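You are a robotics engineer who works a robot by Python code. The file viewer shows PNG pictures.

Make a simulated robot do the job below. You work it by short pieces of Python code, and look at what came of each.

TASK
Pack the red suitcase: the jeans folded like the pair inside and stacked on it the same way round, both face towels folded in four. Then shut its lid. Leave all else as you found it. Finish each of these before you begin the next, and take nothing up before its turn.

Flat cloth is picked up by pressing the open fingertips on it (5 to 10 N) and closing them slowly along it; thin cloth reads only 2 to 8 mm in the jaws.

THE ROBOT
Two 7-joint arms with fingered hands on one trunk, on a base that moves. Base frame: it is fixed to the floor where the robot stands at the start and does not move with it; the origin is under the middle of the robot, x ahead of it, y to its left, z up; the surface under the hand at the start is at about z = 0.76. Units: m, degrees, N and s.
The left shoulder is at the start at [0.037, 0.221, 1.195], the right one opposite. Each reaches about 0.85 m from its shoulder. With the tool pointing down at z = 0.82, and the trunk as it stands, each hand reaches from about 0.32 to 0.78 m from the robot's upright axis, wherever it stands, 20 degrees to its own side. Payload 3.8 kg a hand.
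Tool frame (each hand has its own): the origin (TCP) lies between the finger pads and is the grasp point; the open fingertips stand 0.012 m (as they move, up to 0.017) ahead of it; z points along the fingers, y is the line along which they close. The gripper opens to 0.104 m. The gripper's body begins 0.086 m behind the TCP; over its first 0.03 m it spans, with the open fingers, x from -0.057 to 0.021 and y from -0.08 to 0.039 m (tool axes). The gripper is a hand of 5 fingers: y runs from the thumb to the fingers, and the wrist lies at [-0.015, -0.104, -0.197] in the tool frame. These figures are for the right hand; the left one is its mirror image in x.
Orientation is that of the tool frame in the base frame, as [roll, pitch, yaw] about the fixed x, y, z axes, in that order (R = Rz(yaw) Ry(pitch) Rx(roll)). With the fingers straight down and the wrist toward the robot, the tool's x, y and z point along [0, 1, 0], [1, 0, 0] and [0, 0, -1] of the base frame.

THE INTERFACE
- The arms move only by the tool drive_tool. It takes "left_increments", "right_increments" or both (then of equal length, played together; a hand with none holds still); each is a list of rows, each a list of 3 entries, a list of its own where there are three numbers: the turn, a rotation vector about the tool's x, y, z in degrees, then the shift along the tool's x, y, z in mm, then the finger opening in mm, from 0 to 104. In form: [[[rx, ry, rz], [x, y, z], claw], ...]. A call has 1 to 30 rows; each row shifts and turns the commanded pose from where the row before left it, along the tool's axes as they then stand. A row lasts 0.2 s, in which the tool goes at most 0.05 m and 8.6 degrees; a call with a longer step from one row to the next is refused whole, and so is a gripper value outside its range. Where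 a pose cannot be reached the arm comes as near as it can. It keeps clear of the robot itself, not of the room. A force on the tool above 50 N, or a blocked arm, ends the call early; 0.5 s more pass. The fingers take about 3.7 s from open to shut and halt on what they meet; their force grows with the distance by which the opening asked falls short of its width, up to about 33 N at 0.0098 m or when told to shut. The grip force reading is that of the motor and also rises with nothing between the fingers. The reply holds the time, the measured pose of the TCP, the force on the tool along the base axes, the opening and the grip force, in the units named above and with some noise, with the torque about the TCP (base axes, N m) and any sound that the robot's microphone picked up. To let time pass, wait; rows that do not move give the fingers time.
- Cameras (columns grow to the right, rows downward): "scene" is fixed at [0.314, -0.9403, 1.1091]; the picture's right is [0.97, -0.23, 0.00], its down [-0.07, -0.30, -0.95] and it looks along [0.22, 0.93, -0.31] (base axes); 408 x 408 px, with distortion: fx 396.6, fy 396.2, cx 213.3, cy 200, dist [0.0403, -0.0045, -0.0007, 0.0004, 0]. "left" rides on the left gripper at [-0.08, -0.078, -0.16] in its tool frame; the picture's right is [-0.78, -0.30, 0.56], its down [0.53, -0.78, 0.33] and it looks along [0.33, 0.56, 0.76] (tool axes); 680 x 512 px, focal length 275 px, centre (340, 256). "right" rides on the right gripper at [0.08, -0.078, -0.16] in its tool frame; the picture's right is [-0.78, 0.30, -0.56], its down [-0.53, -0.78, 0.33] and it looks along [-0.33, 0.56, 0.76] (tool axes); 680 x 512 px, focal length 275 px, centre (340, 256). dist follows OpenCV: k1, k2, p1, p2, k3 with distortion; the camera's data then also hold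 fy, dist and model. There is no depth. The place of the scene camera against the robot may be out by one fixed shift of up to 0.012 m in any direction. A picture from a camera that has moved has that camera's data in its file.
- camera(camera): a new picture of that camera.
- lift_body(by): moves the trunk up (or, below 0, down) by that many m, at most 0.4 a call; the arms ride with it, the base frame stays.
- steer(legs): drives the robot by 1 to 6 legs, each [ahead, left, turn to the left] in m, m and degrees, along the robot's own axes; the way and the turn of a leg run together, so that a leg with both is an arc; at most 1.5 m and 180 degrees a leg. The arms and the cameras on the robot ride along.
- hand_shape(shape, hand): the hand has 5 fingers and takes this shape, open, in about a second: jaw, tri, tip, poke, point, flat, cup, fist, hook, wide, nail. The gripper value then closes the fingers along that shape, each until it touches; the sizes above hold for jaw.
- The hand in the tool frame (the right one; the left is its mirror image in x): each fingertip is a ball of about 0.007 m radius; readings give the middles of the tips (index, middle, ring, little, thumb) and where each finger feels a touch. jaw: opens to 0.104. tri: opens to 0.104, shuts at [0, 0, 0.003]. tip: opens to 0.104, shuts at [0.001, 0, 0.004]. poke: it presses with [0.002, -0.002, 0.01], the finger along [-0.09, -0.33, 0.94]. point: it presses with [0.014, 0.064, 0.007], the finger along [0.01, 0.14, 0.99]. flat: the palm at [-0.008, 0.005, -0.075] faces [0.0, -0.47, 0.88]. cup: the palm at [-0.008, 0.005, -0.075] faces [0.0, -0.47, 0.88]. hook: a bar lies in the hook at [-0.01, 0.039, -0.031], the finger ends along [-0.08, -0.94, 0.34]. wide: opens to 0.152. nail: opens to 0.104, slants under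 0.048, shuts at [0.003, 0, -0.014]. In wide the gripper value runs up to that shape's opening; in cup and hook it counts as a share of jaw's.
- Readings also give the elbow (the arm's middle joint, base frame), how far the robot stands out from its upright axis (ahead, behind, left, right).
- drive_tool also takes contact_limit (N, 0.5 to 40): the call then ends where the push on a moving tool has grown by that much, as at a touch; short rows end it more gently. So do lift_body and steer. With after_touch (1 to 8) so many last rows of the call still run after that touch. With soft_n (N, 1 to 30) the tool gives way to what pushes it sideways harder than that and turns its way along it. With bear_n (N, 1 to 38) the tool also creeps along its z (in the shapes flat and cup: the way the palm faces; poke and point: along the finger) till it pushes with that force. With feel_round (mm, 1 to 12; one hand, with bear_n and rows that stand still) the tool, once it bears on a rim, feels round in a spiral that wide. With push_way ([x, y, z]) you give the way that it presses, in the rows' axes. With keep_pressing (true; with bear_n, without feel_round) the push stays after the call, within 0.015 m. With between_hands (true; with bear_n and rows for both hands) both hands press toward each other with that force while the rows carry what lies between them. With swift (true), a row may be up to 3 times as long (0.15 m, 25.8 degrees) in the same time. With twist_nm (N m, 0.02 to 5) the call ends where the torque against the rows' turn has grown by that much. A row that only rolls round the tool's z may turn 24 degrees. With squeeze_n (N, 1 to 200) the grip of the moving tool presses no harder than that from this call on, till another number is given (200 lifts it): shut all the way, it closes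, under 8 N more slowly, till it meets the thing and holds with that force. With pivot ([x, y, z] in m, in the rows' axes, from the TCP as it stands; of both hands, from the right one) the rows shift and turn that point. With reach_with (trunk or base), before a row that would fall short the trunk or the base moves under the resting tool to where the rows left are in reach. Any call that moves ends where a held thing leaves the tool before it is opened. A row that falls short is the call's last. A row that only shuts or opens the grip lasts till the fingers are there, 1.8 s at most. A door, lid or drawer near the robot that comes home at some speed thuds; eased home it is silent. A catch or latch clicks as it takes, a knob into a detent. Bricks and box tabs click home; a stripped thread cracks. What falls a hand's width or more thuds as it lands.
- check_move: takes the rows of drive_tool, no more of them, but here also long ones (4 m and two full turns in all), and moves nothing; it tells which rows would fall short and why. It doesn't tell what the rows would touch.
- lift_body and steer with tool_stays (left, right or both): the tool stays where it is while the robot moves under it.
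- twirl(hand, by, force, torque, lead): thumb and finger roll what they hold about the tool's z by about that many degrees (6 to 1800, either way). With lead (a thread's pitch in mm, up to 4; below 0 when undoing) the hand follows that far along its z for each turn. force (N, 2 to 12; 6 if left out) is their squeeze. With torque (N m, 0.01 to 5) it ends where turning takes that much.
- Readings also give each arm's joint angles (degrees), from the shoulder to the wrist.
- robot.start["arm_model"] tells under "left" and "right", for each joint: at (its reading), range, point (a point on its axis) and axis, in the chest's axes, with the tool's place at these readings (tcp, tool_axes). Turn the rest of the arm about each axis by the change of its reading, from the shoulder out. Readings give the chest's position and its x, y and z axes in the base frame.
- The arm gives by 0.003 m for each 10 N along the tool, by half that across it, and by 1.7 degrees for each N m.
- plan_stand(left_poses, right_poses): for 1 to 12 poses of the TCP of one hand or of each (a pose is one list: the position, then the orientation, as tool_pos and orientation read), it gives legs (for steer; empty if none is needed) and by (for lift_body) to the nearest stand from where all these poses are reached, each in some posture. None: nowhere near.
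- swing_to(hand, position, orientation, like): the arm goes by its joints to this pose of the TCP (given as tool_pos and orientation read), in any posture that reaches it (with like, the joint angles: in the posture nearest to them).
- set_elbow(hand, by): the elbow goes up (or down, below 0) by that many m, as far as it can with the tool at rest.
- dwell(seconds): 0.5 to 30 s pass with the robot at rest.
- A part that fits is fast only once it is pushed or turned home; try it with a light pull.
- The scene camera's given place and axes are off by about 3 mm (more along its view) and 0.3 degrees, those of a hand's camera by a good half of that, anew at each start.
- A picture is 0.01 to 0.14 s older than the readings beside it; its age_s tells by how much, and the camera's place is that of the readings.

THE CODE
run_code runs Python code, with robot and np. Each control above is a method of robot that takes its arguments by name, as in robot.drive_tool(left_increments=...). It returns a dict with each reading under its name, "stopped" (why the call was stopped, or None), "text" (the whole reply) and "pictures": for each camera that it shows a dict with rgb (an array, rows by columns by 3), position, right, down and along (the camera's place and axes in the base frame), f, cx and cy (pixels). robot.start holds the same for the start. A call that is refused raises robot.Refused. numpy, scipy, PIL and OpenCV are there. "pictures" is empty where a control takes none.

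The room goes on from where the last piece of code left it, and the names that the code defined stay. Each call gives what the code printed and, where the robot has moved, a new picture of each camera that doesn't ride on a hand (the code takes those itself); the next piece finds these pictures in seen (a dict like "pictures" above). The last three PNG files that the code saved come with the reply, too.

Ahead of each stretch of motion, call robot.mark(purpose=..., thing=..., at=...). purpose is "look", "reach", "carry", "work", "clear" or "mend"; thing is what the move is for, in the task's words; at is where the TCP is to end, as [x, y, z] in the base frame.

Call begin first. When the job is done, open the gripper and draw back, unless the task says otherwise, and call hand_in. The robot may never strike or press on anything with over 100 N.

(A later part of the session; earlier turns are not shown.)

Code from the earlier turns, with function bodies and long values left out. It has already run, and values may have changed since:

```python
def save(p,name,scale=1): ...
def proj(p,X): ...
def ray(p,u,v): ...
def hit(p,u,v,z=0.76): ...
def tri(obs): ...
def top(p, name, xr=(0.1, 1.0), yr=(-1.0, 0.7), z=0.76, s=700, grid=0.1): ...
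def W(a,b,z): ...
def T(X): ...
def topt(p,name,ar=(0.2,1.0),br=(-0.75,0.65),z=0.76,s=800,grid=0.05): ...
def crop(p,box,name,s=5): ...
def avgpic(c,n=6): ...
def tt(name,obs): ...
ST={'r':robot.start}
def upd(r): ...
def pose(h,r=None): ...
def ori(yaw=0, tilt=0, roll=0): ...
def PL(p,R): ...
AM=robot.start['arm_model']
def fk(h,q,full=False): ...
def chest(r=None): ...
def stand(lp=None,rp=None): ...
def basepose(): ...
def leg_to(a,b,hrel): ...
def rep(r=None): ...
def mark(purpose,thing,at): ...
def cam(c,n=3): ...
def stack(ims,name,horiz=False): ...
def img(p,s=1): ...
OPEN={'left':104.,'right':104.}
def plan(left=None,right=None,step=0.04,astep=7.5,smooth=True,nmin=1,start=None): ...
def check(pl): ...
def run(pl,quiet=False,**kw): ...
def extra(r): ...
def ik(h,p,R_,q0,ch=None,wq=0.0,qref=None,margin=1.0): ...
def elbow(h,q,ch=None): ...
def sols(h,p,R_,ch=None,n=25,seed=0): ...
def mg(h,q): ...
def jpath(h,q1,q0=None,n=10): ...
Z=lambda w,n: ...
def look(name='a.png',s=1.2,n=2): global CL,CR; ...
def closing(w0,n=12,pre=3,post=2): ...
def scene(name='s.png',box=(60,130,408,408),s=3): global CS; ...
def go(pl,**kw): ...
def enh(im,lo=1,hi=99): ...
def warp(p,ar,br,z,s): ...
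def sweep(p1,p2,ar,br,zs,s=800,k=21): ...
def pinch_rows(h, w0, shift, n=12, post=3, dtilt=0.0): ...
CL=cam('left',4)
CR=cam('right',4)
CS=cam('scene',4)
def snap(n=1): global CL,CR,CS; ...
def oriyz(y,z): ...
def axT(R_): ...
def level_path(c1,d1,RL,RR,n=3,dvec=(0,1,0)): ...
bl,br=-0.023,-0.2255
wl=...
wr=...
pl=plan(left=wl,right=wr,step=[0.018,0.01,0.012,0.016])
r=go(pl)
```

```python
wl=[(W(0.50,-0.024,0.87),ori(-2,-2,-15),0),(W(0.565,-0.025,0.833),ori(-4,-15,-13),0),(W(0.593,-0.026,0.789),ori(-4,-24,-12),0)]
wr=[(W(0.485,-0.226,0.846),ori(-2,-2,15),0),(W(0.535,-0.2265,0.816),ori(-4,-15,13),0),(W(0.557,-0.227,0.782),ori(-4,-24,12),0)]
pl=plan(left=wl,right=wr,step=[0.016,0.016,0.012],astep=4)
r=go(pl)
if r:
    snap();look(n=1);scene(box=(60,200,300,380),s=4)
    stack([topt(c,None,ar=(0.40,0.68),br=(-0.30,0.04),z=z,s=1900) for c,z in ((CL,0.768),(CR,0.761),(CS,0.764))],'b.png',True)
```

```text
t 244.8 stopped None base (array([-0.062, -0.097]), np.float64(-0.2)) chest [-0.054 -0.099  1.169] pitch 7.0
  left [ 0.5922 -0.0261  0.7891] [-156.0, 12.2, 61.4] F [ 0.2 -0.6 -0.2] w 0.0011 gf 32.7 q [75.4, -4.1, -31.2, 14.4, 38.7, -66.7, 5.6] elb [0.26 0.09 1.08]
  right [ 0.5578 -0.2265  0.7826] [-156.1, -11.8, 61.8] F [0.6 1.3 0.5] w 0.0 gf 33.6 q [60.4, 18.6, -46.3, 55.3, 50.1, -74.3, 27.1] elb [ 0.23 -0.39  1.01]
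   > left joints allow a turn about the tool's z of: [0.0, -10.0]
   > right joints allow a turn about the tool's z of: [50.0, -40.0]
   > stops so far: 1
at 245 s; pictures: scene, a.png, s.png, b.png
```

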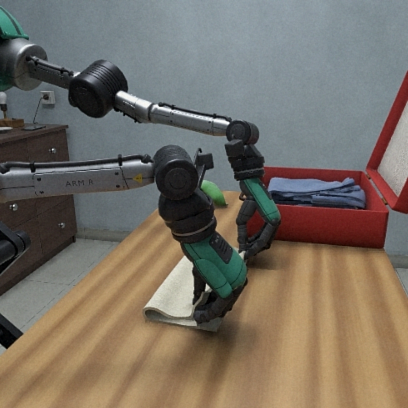

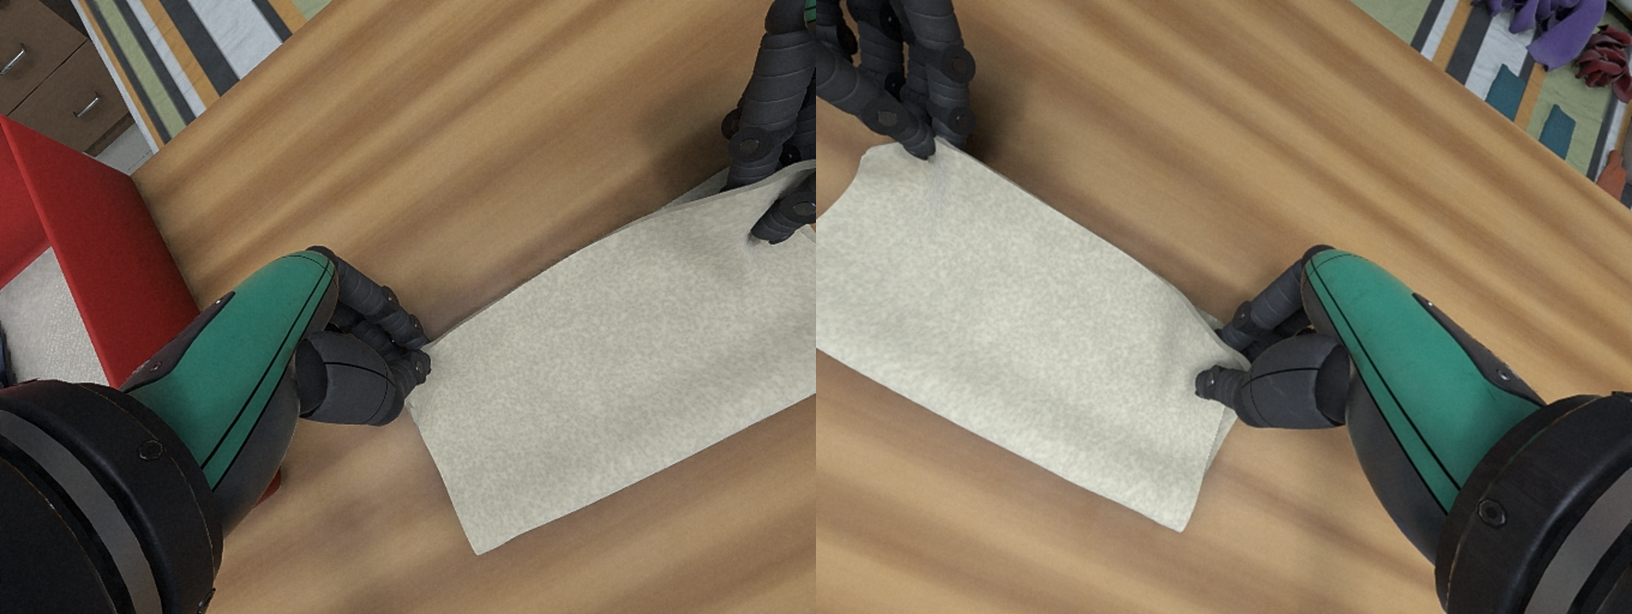

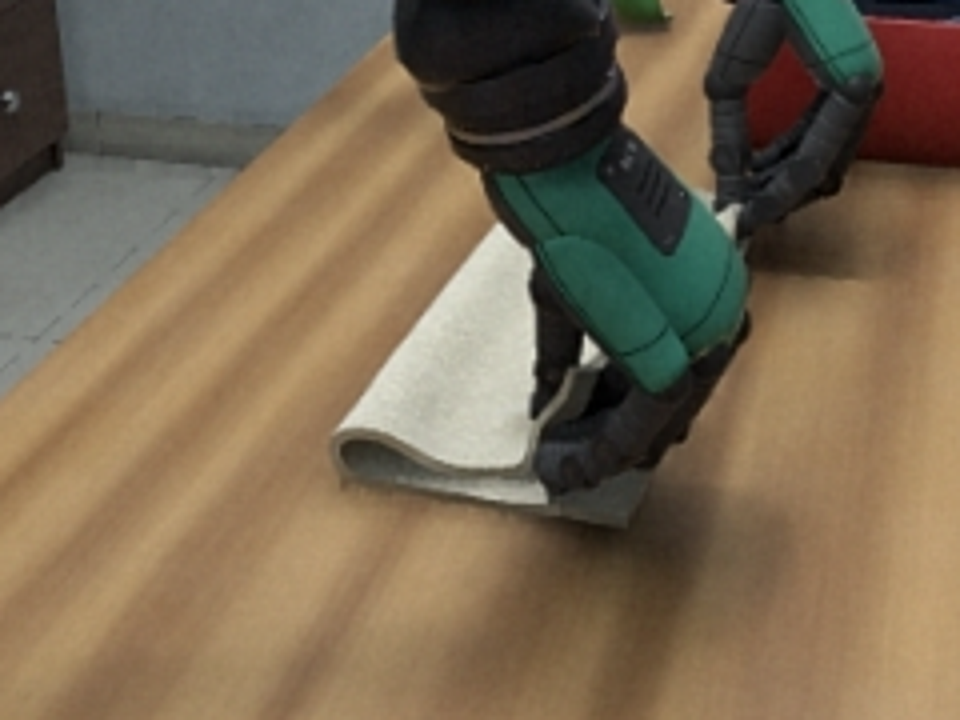

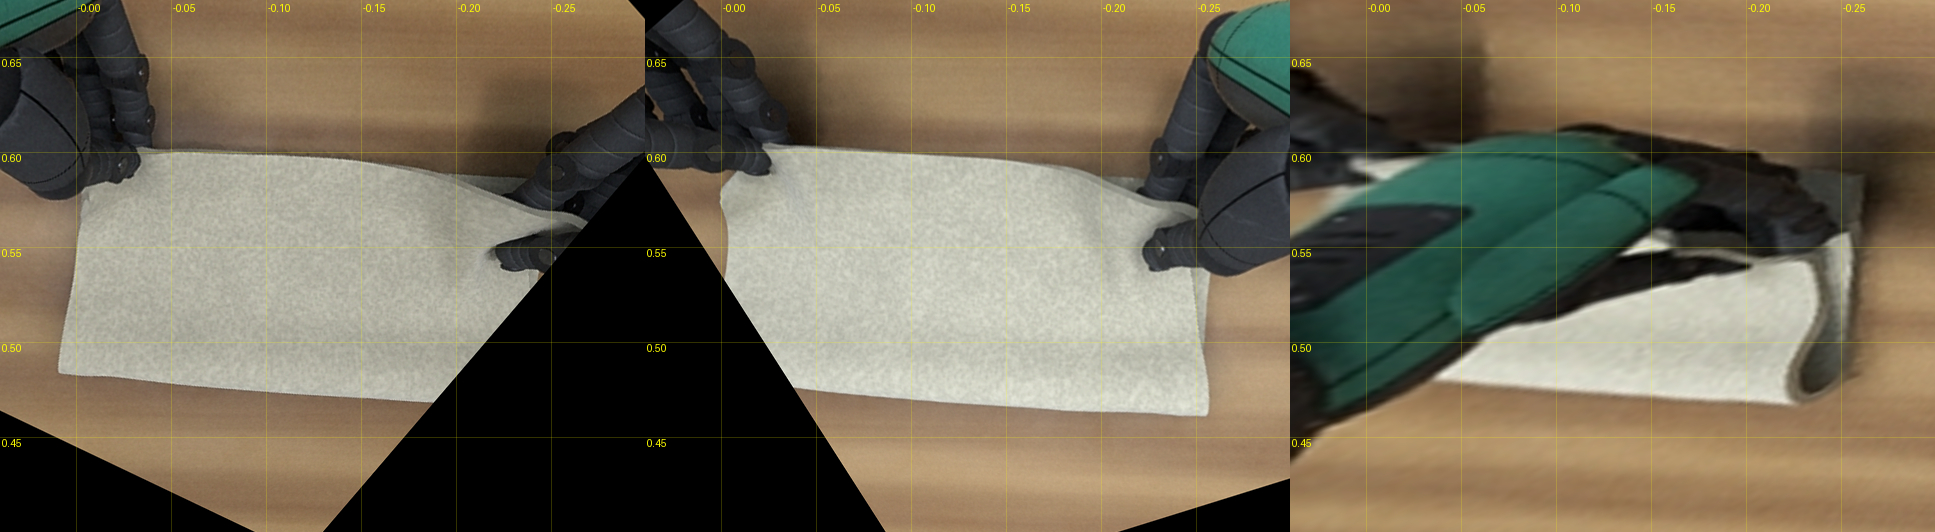

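```python
print(OPEN)
rep()
look(); scene()
```

```text
{'left': 0.0, 'right': 0.0}
t 244.8 stopped None base (array([-0.062, -0.097]), np.float64(-0.2)) chest [-0.054 -0.099  1.169] pitch 7.0
  left [ 0.5922 -0.0261  0.7891] [-156.0, 12.2, 61.4] F [ 0.2 -0.6 -0.2] w 0.0011 gf 32.7 q [75.4, -4.1, -31.2, 14.4, 38.7, -66.7, 5.6] elb [0.26 0.09 1.08]
  right [ 0.5578 -0.2265  0.7826] [-156.1, -11.8, 61.8] F [0.6 1.3 0.5] w 0.0 gf 33.6 q [60.4, 18.6, -46.3, 55.3, 50.1, -74.3, 27.1] elb [ 0.23 -0.39  1.01]
at 245 s; pictures: a.png, s.png
```

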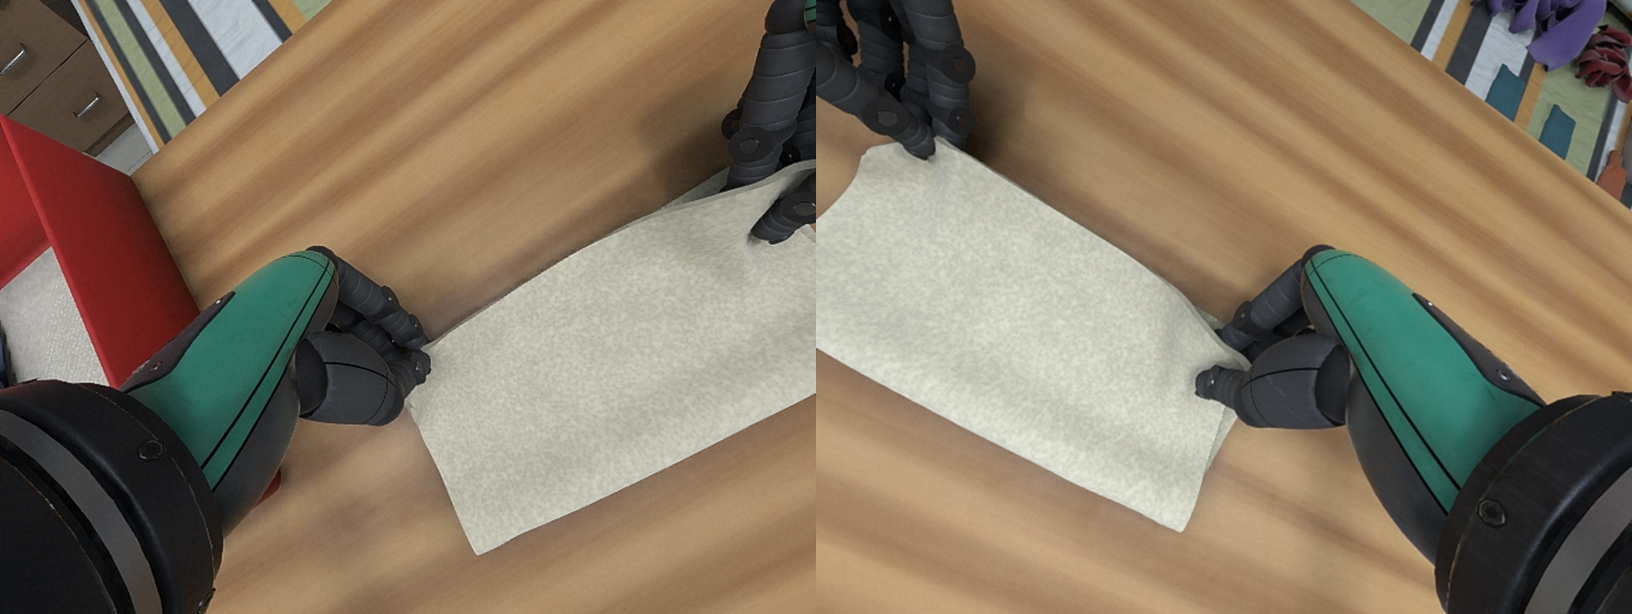

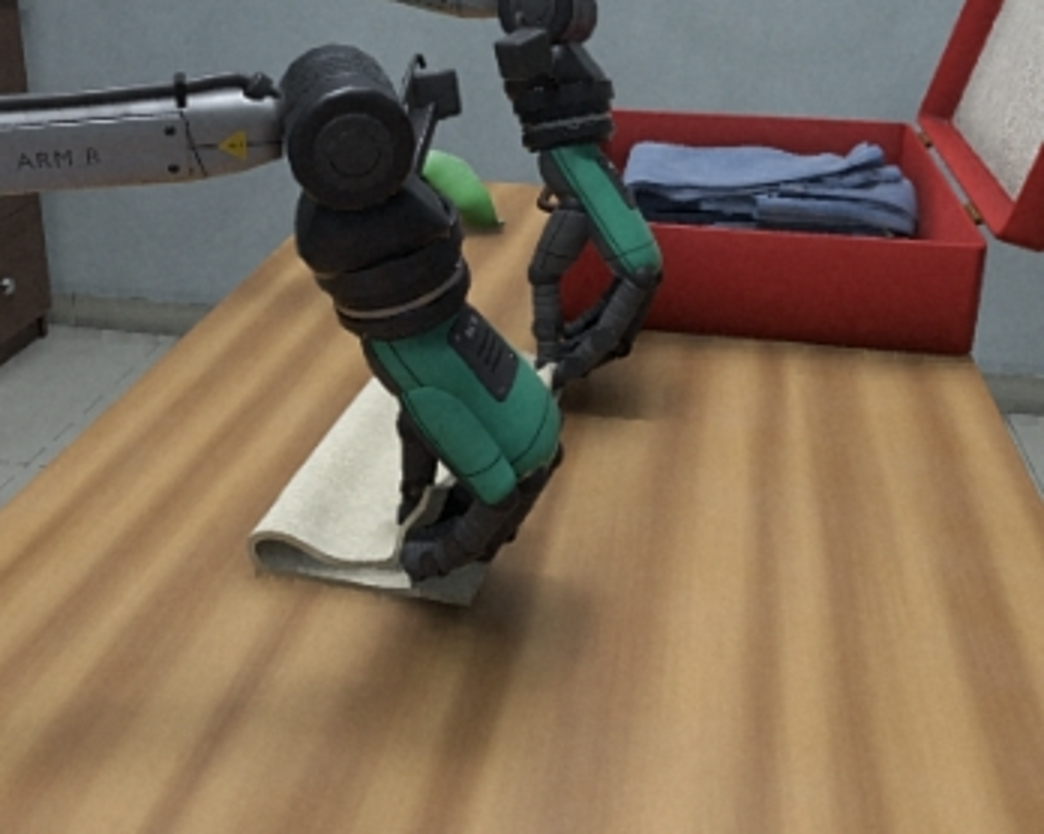

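```python
pl=plan(left=[(W(0.600,-0.026,0.790),ori(-4,-21,-11),18),(W(0.618,-0.026,0.805),ori(-6,-10,-6),34),(W(0.59,-0.06,0.86),ori(-45,0,0),55),(W(0.528,-0.122,0.835),ori(-94,0,0),70)],
        right=[(W(0.566,-0.2265,0.7836),ori(-4,-24,12),18),(W(0.600,-0.229,0.792),ori(-4,-16,8),32),(W(0.56,-0.30,0.88),ori(25,5,0),45),(W(0.42,-0.36,0.92),ori(65,30,0),50)],step=[0.0025,0.009,0.03,0.035])
r=check(pl)
for z in (0.835,0.775):
    r=check(plan(left=[(W(0.618,-0.026,0.805),ori(-6,-10,-6),34),(W(0.59,-0.06,0.86),ori(-45,0,0),55),(W(0.528,-0.122,z),ori(-94,0,0),70)]))
```

```text
rows 21 every row is in reach
left fingertips at the last pose, as now bent (base frame): [[0.42, -0.338, 0.83], [0.439, -0.342, 0.832], [0.455, -0.346, 0.834], [0.466, -0.354, 0.847], [0.427, -0.332, 0.836]]
right fingertips at the last pose, as now bent (base frame): [[0.233, -0.492, 0.918], [0.242, -0.507, 0.916], [0.249, -0.523, 0.918], [0.255, -0.537, 0.93], [0.228, -0.504, 0.913]]
rows 16 every row is in reach
left fingertips at the last pose, as now bent (base frame): [[0.42, -0.338, 0.83], [0.439, -0.342, 0.832], [0.455, -0.346, 0.834], [0.466, -0.354, 0.847], [0.427, -0.332, 0.836]]
rows 16 every row is in reach
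left fingertips at the last pose, as now bent (base frame): [[0.42, -0.338, 0.77], [0.439, -0.341, 0.772], [0.455, -0.345, 0.774], [0.466, -0.354, 0.787], [0.427, -0.332, 0.776]]
at 245 s; pictures: scene
```

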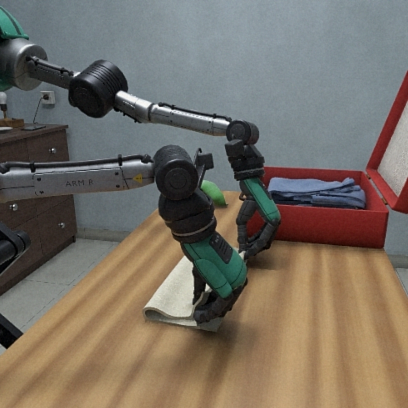

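```python
mark('clear','cream face towel',W(0.528,-0.122,0.835))
r=run(pl)
look(); scene()
stack([topt(CL,None,(0.40,0.68),(-0.32,0.08),0.765,2000,0.02),topt(CR,None,(0.40,0.68),(-0.32,0.08),0.760,2000,0.02)],'t.png',True)
```

```text
t 250.2 stopped None base (array([-0.062, -0.097]), np.float64(-0.2)) chest [-0.053 -0.1    1.169] pitch 7.0
  left [ 0.5296 -0.1215  0.8343] [-179.7, -0.1, -28.5] F [ 0.3  0.1 -0.5] w 0.0709 gf 0.0 q [66.5, 1.8, -42.6, 43.7, 70.7, -79.8, -69.7] elb [0.25 0.11 1.03]
  right [ 0.4191 -0.3608  0.9196] [149.9, 0.2, 130.2] F [-0.3  1.   0.3] w 0.0489 gf 0.0 q [11.3, 66.5, -8.5, 100.5, 127.4, -55.2, -72.3] elb [ 0.03 -0.59  1.05]
   > left joints allow a turn about the tool's z of: [10.0, -160.0]
   > right joints allow a turn about the tool's z of: [30.0, -130.0]
   > stops so far: 1
at 250 s; pictures: scene, a.png, s.png, t.png
```

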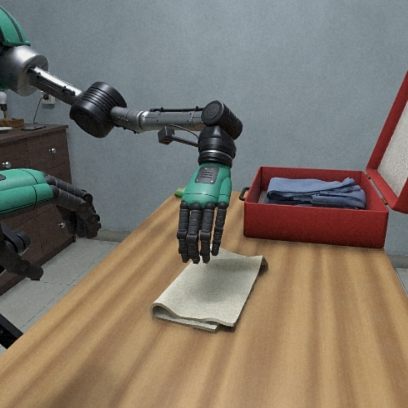

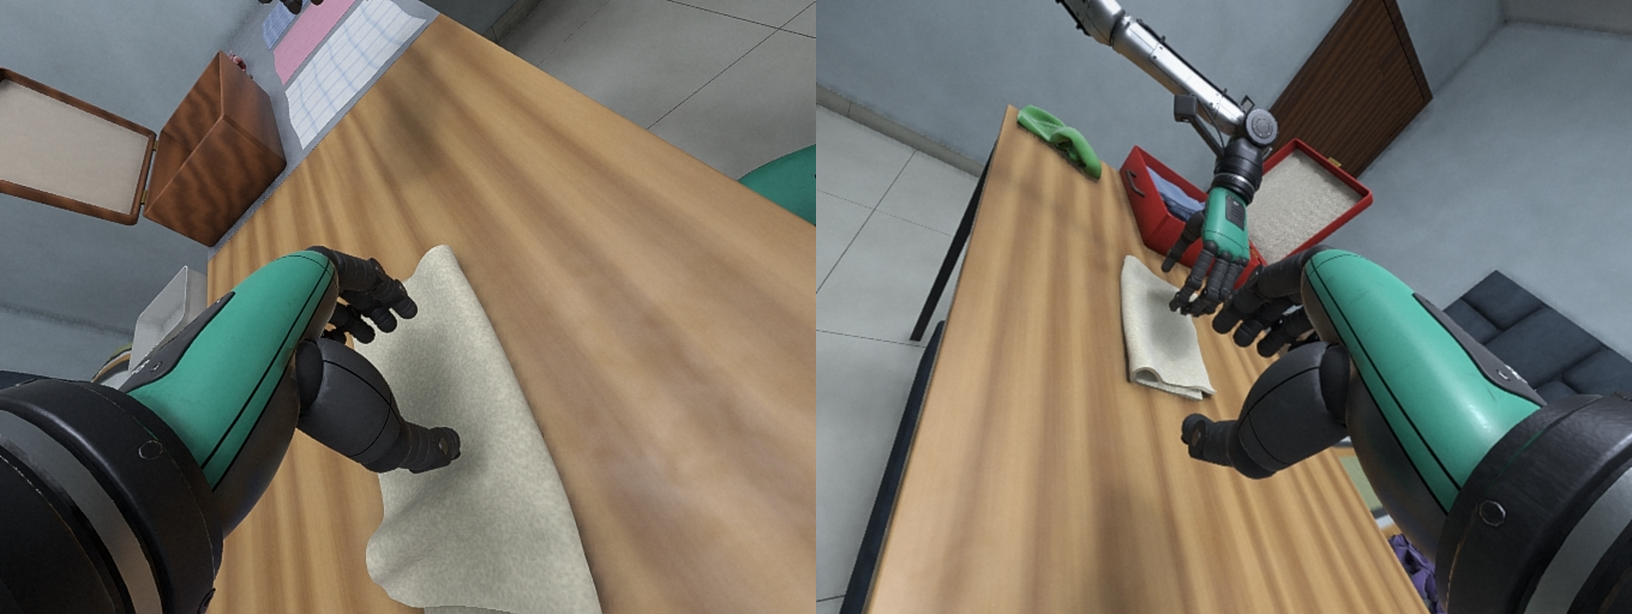

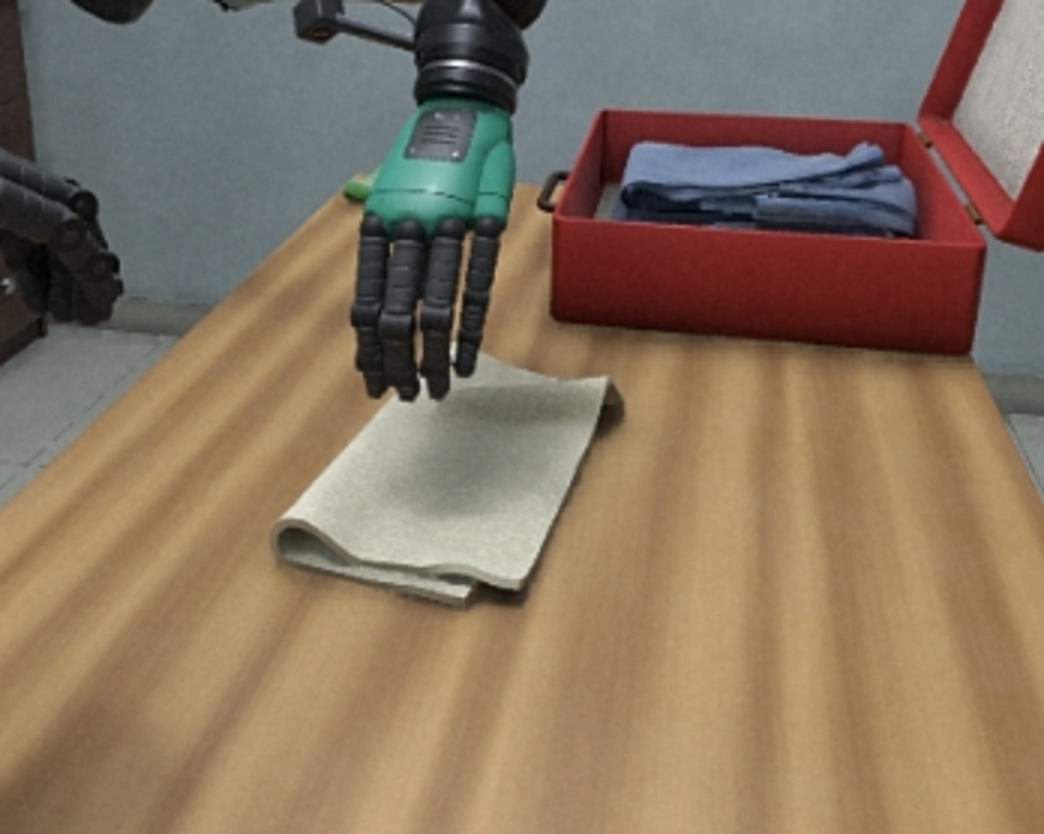

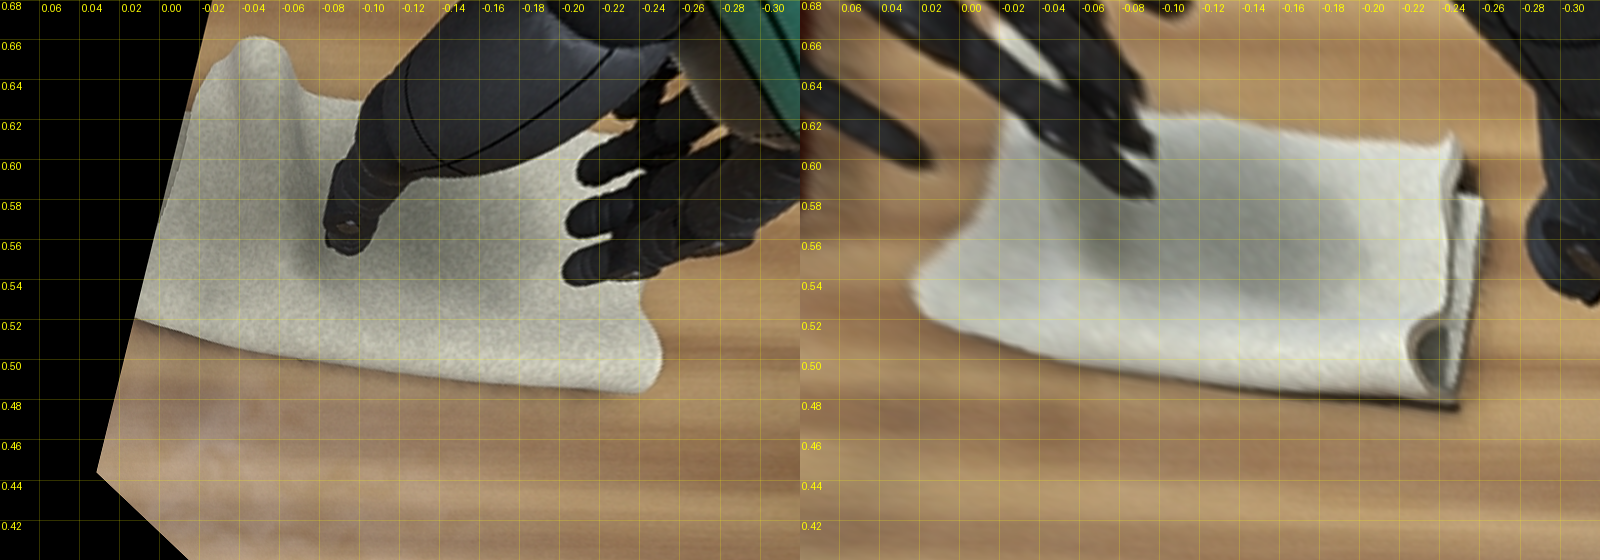

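```python
snap(4)
crop(CS,(140,235,280,345),'s.png',10)
crop(CR,(235,195,350,345),'b.png',8)
crop(CL,(270,190,520,512),'a.png',4)
```

```text
at 250 s; pictures: s.png, b.png, a.png
```

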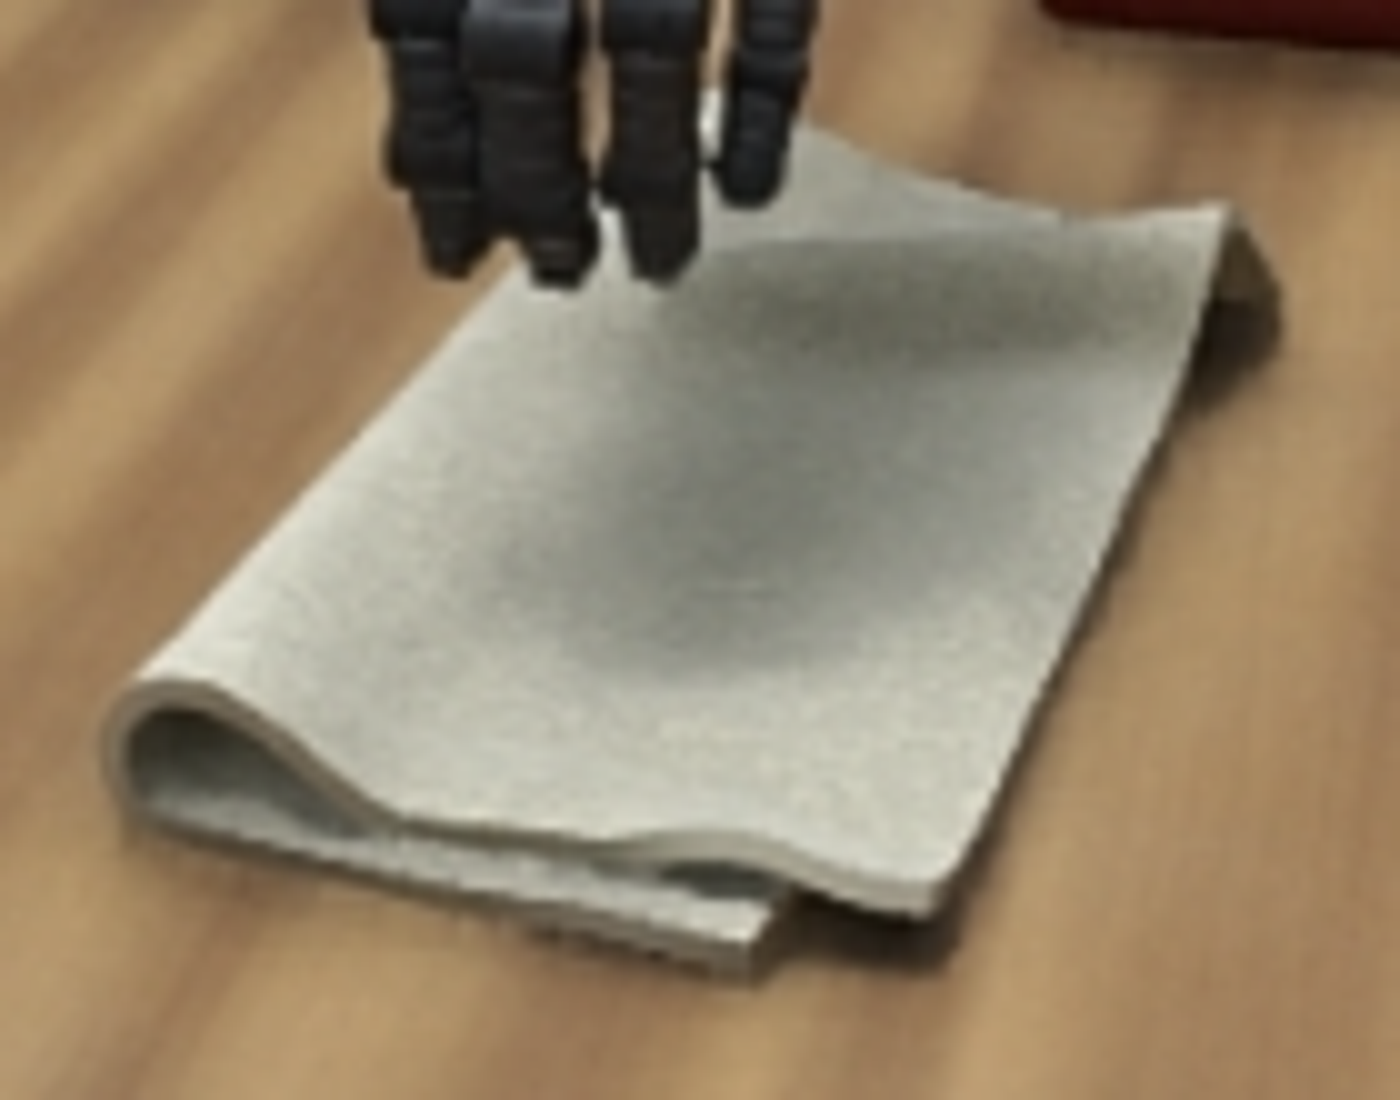

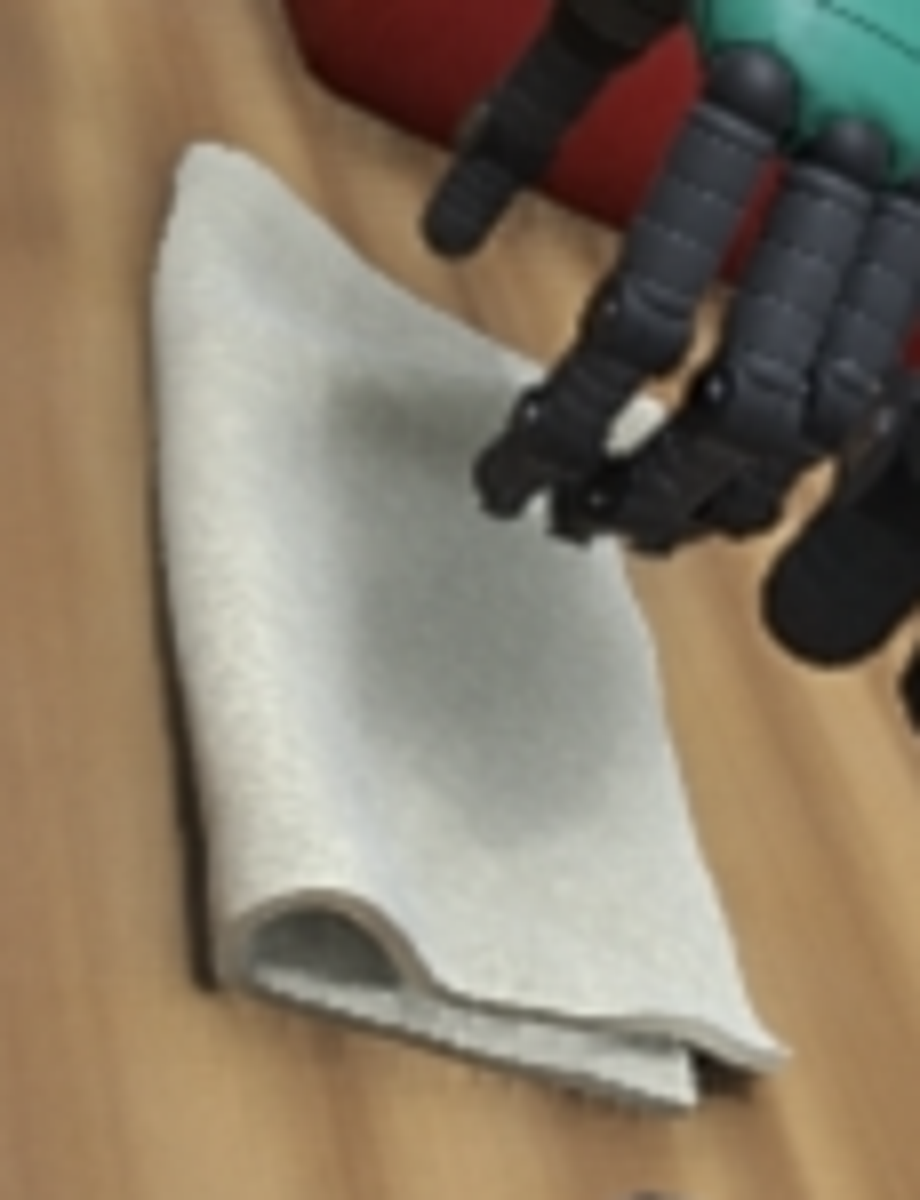

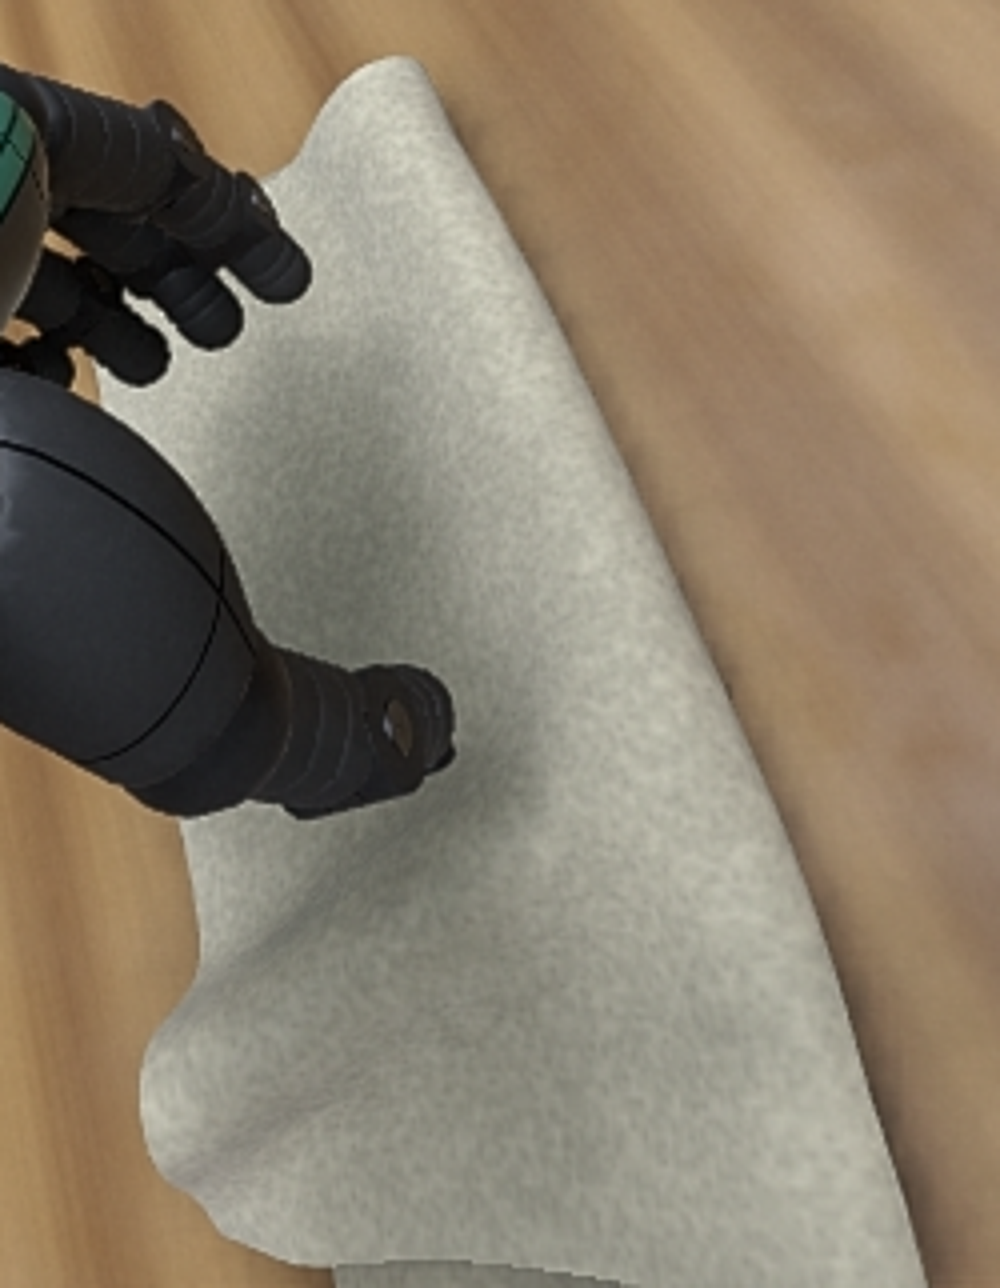

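```python
S=lambda x,y:(CS,140+x/10,235+y/10); R=lambda x,y:(CR,235+x/8,195+y/8); L=lambda x,y:(CL,270+x/4,190+y/4)
tt('bottom R corner',[S(750,950),R(692,1095)])
tt('top R corner',[S(932,895),R(783,1055)])
tt('loop top R',[S(175,690),R(310,895),L(375,60)])
tt('ridge top',[S(1228,212),L(145,1100)])
for n,o,z in [('top L corner',S(1275,290),0.766),('top L corner',L(215,1230),0.768),('bottom L edge',L(335,1270),0.762),('far edge',L(200,970),0.768),('far edge',L(100,400),0.768),('loop L',R(210,145),0.782),('fold',L(925,1280),0.77),('fold',L(700,640),0.77),('fold',L(440,100),0.77)]:
    print(n,np.round(T(hit(*o,z)),3))
```

```text
bottom R corner [ 0.585 -0.256  0.759] [array([-0.6,  1.7]), array([ 0.7, -1.4])]
top R corner [ 0.609 -0.248  0.765] [array([-0.7,  2.1]), array([ 0.8, -1.7])]
loop top R [ 0.492 -0.237  0.777] [array([-1.9,  2.1]), array([ 1.7, -2.1]), array([-0.2,  1.1])]
ridge top [ 0.638 -0.053  0.786] [array([ 0.9, -0.7]), array([ 2.2, -2.2])]
top L corner [ 0.645 -0.046  0.766]
top L corner [ 0.647 -0.027  0.768]
bottom L edge [ 0.626 -0.014  0.762]
far edge [ 0.633 -0.07   0.768]
far edge [ 0.612 -0.212  0.768]
loop L [ 0.508 -0.021  0.782]
fold [0.52  0.011 0.77 ]
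fold [ 0.499 -0.078  0.77 ]
fold [ 0.483 -0.219  0.77 ]
at 250 s; pictures: none, as the robot has not moved
```

```python
mark('reach','cream face towel',W(0.556,-0.124,0.780))
r=go(plan(left=[(W(0.553,-0.124,0.80),ori(-97,0,0),65),(W(0.556,-0.124,0.785),ori(-97,0,0),64)],step=[0.02,0.008]),quiet=True)
def slide_rows(h,dT,n,w):
    p,R_=pose(h);d=R_.inv().apply(W(*dT))*1000/n
    return [[[0,0,0],[float(x) for x in d],w]]*n
mark('work','cream face towel',W(0.536,-0.121,0.779))
r=run({'left_increments':Z(64,4)+slide_rows('left',(-0.020,0.003,0),5,64)},bear_n=3)
print(r['left_fingertips'])
snap(3)
crop(CS,(140,235,280,345),'s.png',8)
stack([topt(CL,None,(0.40,0.68),(-0.32,0.08),0.765,2000,0.02),topt(CR,None,(0.40,0.68),(-0.32,0.08),0.760,2000,0.02)],'t.png',True)
```

```text
NOT RUN: left hand would fall short: row 3, 4 (row 3: the arm is stretched; short by 0.01 m and 1.0 degrees; the last pose is in reach with the trunk moved by -0.15 m; with reach_with the robot looks for a place from which the rows are in reach)
t 252.9 stopped None base (array([-0.062, -0.097]), np.float64(-0.2)) chest [-0.053 -0.1    1.169] pitch 7.0
  left [ 0.5097 -0.1186  0.8222] [-179.7, -0.2, -28.4] F [ 0.  -0.1 -0.4] w 0.0646 gf 0.0 q [61.3, 5.3, -43.0, 53.3, 69.8, -79.8, -66.0] elb [0.24 0.13 1.01]
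  right [ 0.4192 -0.3609  0.9193] [149.9, 0.2, 130.2] F [-0.3  0.9  0.2] w 0.0489 gf 0.0 q [11.3, 66.4, -8.6, 100.5, 127.4, -55.3, -72.3] elb [ 0.03 -0.59  1.05]
   > left joints allow a turn about the tool's z of: [20.0, -160.0]
   > stops so far: 1
[[-0.0058, 0.0388, 0.0035], [0.0108, 0.0385, 0.0047], [0.0281, 0.0401, -0.0004], [0.0413, 0.0348, -0.0115], [0.0003, -0.0387, 0.0031]]
at 253 s; pictures: scene, s.png, t.png
```

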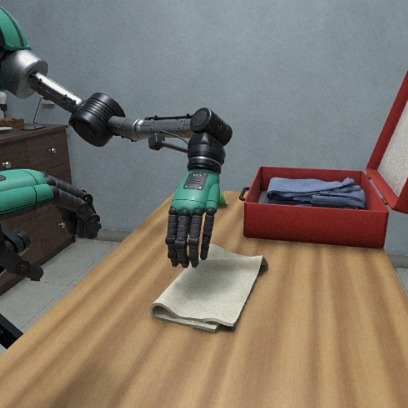

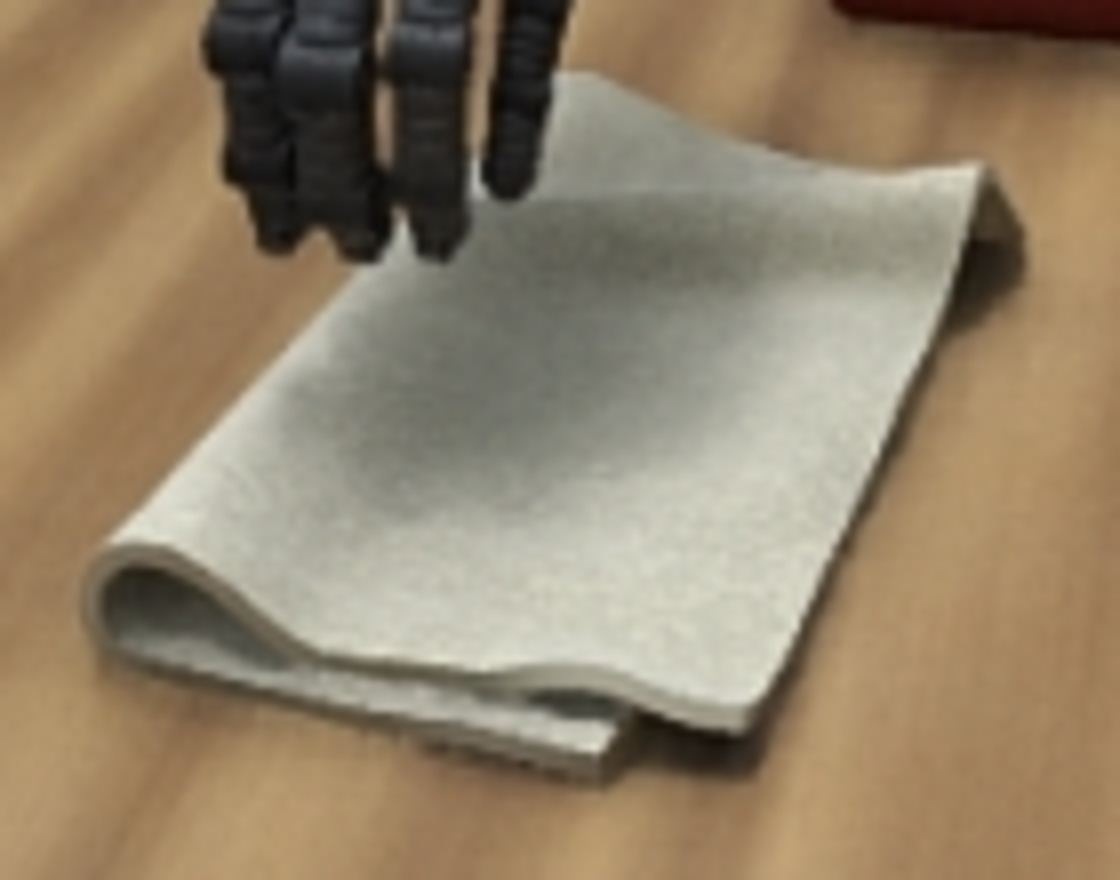

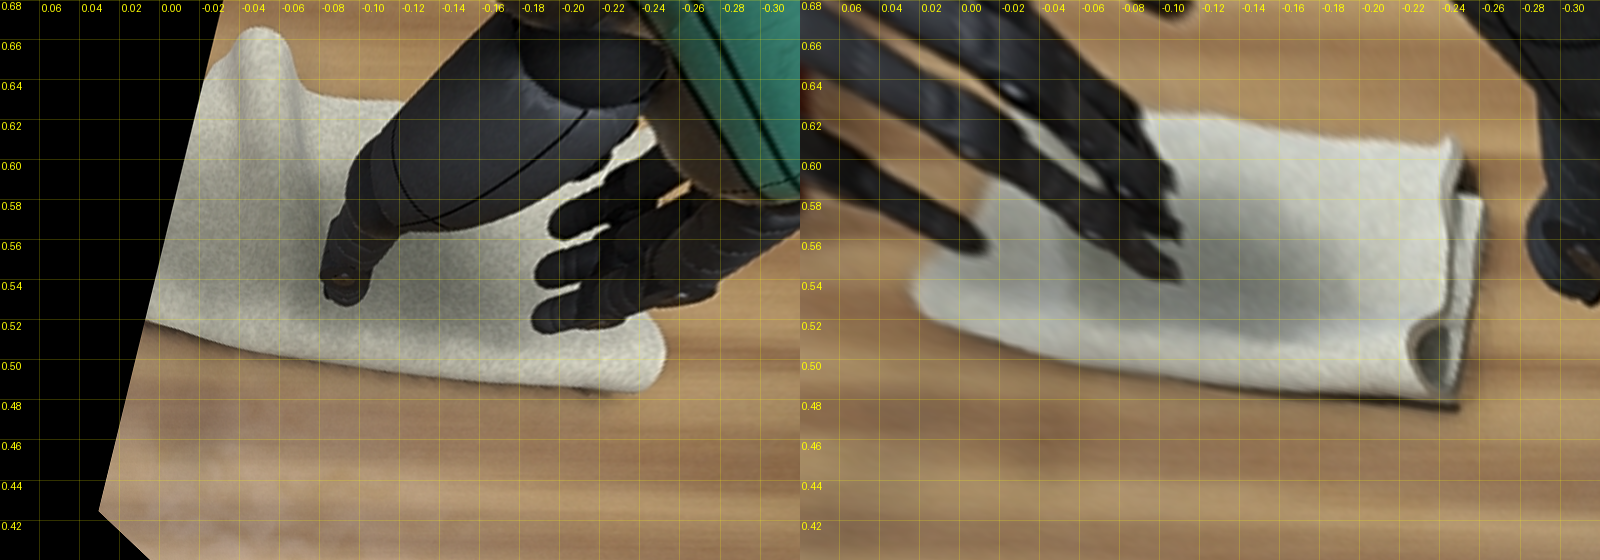

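```python
print(AM['left']['range'])
cp,cR=chest()
q0=np.array(ST['r']['left_joint angles'])
P=[(W(0.556,-0.124,0.78),ori(-97,0,0)),(W(0.536,-0.121,0.78),ori(-97,0,0)),(W(0.536,-0.121,0.93),ori(-97,0,0)),(W(0.66,0.1,0.99),ori(-30,15,0)),(W(0.85,0.195,0.90),ori(0,30,0)),(W(0.80,0.195,0.83),ori(0,25,0)),(W(0.745,0.195,0.79),ori(0,20,0))]
for ba,bb,dz in [(0.04,-0.097,0),(0.04,-0.05,0),(0.02,-0.05,0),(0.04,-0.02,0)]:
    ch=(cp+W(ba+0.062,bb+0.097,dz),cR);q=q0
    print(ba,bb,dz)
    for p,R_ in P:
        q,e,ea=ik('left',p,R_,q,ch);print('  ',np.round(T(p),2),np.round(q),round(e,1),round(ea,1))
```

```text
[[-66.0, 170.0], [-23.0, 147.0], [-147.0, 147.0], [2.0, 144.0], [-164.0, 164.0], [-115.0, 115.0], [-172.0, 172.0]]
0.04 -0.097 0
   [ 0.56 -0.12  0.78] [ 51.  10. -45.  67.  69. -78. -64.] 0.0 0.0
   [ 0.54 -0.12  0.78] [ 48.  13. -45.  74.  68. -78. -61.] 0.0 0.0
   [ 0.54 -0.12  0.93] [ 58.  14. -41.  85.  73. -92. -47.] 0.0 0.0
   [0.66 0.1  0.99] [ 45.  29. -13.  98.  49. -75.  -9.] 0.0 0.0
   [0.85 0.2  0.9 ] [ 62.  19. -25.  43.  27. -26.   4.] 0.0 0.0
   [0.8  0.19 0.83] [ 50.  23. -25.  55.  23. -30.  10.] 0.0 0.0
   [0.74 0.2  0.79] [ 40.  27. -24.  68.  22. -35.  16.] 0.0 0.0
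0.04 -0.05 0
   [ 0.56 -0.12  0.78] [ 53.   4. -47.  61.  67. -76. -62.] 0.0 0.0
   [ 0.54 -0.12  0.78] [ 50.   7. -48.  69.  66. -76. -59.] 0.0 0.0
   [ 0.54 -0.12  0.93] [ 61.   7. -43.  80.  70. -90. -45.] 0.0 0.0
   [0.66 0.1  0.99] [ 45.  23. -16.  99.  42. -76.  -6.] 0.0 0.0
   [0.85 0.2  0.9 ] [ 60.  13. -21.  46.  15. -29.  10.] 0.0 0.0
   [0.8  0.19 0.83] [ 48.  16. -21.  57.  13. -33.  14.] 0.0 0.0
   [0.74 0.2  0.79] [ 38.  20. -21.  70.  13. -39.  18.] 0.0 0.0
0.02 -0.05 0
   [ 0.56 -0.12  0.78] [ 57.   1. -47.  53.  68. -75. -66.] 0.0 0.0
   [ 0.54 -0.12  0.78] [ 53.   4. -47.  62.  67. -76. -62.] 0.0 0.0
   [ 0.54 -0.12  0.93] [ 63.   5. -43.  74.  70. -89. -48.] 0.0 0.0
   [0.66 0.1  0.99] [ 49.  23. -18.  93.  43. -74.  -7.] 0.0 0.0
   [0.85 0.2  0.9 ] [ 68.  12. -28.  32.  21. -22.   9.] 0.0 0.0
   [0.8  0.19 0.83] [ 55.  17. -28.  48.  16. -28.  17.] 0.0 0.0
   [0.74 0.2  0.79] [ 45.  23. -30.  63.  15. -35.  23.] 0.0 0.0
0.04 -0.02 0
   [ 0.56 -0.12  0.78] [ 55.  -1. -48.  56.  66. -74. -62.] 0.0 0.0
   [ 0.54 -0.12  0.78] [ 52.   2. -49.  64.  64. -74. -58.] 0.0 0.0
   [ 0.54 -0.12  0.93] [ 62.   3. -45.  76.  68. -88. -44.] 0.0 0.0
   [0.66 0.1  0.99] [ 46.  21. -18.  99.  39. -76.  -3.] 0.0 0.0
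   [0.85 0.2  0.9 ] [ 60.  12. -26.  47.  10. -30.  19.] 0.0 0.0
   [0.8  0.19 0.83] [ 49.  16. -27.  58.   9. -33.  24.] 0.0 0.0
   [0.74 0.2  0.79] [ 40.  21. -28.  70.   9. -40.  27.] 0.0 0.0
at 253 s; pictures: none, as the robot has not moved
```

```python
mark('reach','cream face towel',W(0.556,-0.124,0.780))
r=upd(robot.steer(legs=[leg_to(0.035,-0.06,0)],tool_stays='left')); rep(); extra(r)
assert not r['stopped']
r=go(plan(left=[(W(0.548,-0.123,0.802),ori(-97,0,0),64),(W(0.556,-0.124,0.785),ori(-97,0,0),64)],step=[0.022,0.009]),quiet=True)
assert r is not None and not r['stopped']
rep()
mark('work','cream face towel',W(0.536,-0.121,0.779))
r=run({'left_increments':Z(64,4)+slide_rows('left',(-0.020,0.003,0),5,64)},bear_n=3)
print(r['left_fingertips'])
snap(3)
crop(CS,(140,235,280,345),'s.png',8)
stack([topt(CL,None,(0.40,0.68),(-0.32,0.08),0.765,2000,0.02),topt(CR,None,(0.40,0.68),(-0.32,0.08),0.760,2000,0.02)],'t.png',True)
```

```text
t 255.8 stopped None base (array([ 0.038, -0.061]), np.float64(0.3)) chest [ 0.043 -0.063  1.169] pitch 7.0
  left [ 0.5095 -0.1196  0.8221] [-179.7, 0.0, -28.2] F [-0.1 -0.3 -0.1] w 0.0646 gf 0.0 q [48.3, 11.4, -46.5, 83.0, 64.3, -80.0, -48.1] elb [0.29 0.2  0.96]
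  right [ 0.5168 -0.3222  0.9194] [149.9, 0.3, 130.3] F [-0.4  1.3  0.3] w 0.0489 gf 0.1 q [11.2, 66.4, -8.5, 100.5, 127.4, -55.3, -72.3] elb [ 0.12 -0.55  1.05]
   > stops so far: 1
t 257.0 stopped None base (array([ 0.038, -0.061]), np.float64(0.3)) chest [ 0.044 -0.063  1.169] pitch 7.0
  left [ 0.5564 -0.1234  0.7847] [180.0, 0.1, -31.4] F [-0.   0.1 -0.2] w 0.0646 gf 0.1 q [53.9, 4.3, -46.4, 61.3, 67.0, -76.8, -62.9] elb [0.31 0.16 0.98]
  right [ 0.5174 -0.3222  0.919 ] [149.9, 0.2, 130.4] F [-0.6  1.1  0.1] w 0.0489 gf 0.1 q [11.2, 66.5, -8.5, 100.5, 127.4, -55.3, -72.3] elb [ 0.12 -0.55  1.05]
t 259.3 stopped None base (array([ 0.038, -0.061]), np.float64(0.3)) chest [ 0.044 -0.063  1.169] pitch 7.0
  left [ 0.5367 -0.1213  0.7763] [179.9, -0.1, -31.4] F [ 1.5 -0.1  2.3] w 0.0615 gf 0.0 q [50.2, 6.8, -46.9, 67.7, 66.0, -76.3, -60.6] elb [0.3  0.17 0.96]
  right [ 0.5172 -0.3221  0.9191] [149.9, 0.2, 130.4] F [-0.5  1.1  0. ] w 0.0489 gf 0.0 q [11.2, 66.4, -8.5, 100.5, 127.4, -55.3, -72.3] elb [ 0.12 -0.55  1.05]
   > left joints allow a turn about the tool's z of: [40.0, -130.0]
   > stops so far: 1
[[-0.0058, 0.0388, 0.0035], [0.0108, 0.0385, 0.0047], [0.0281, 0.0401, -0.0004], [0.0413, 0.0348, -0.0115], [0.0002, -0.0404, 0.0017]]
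at 259 s; pictures: scene, s.png, t.png
```

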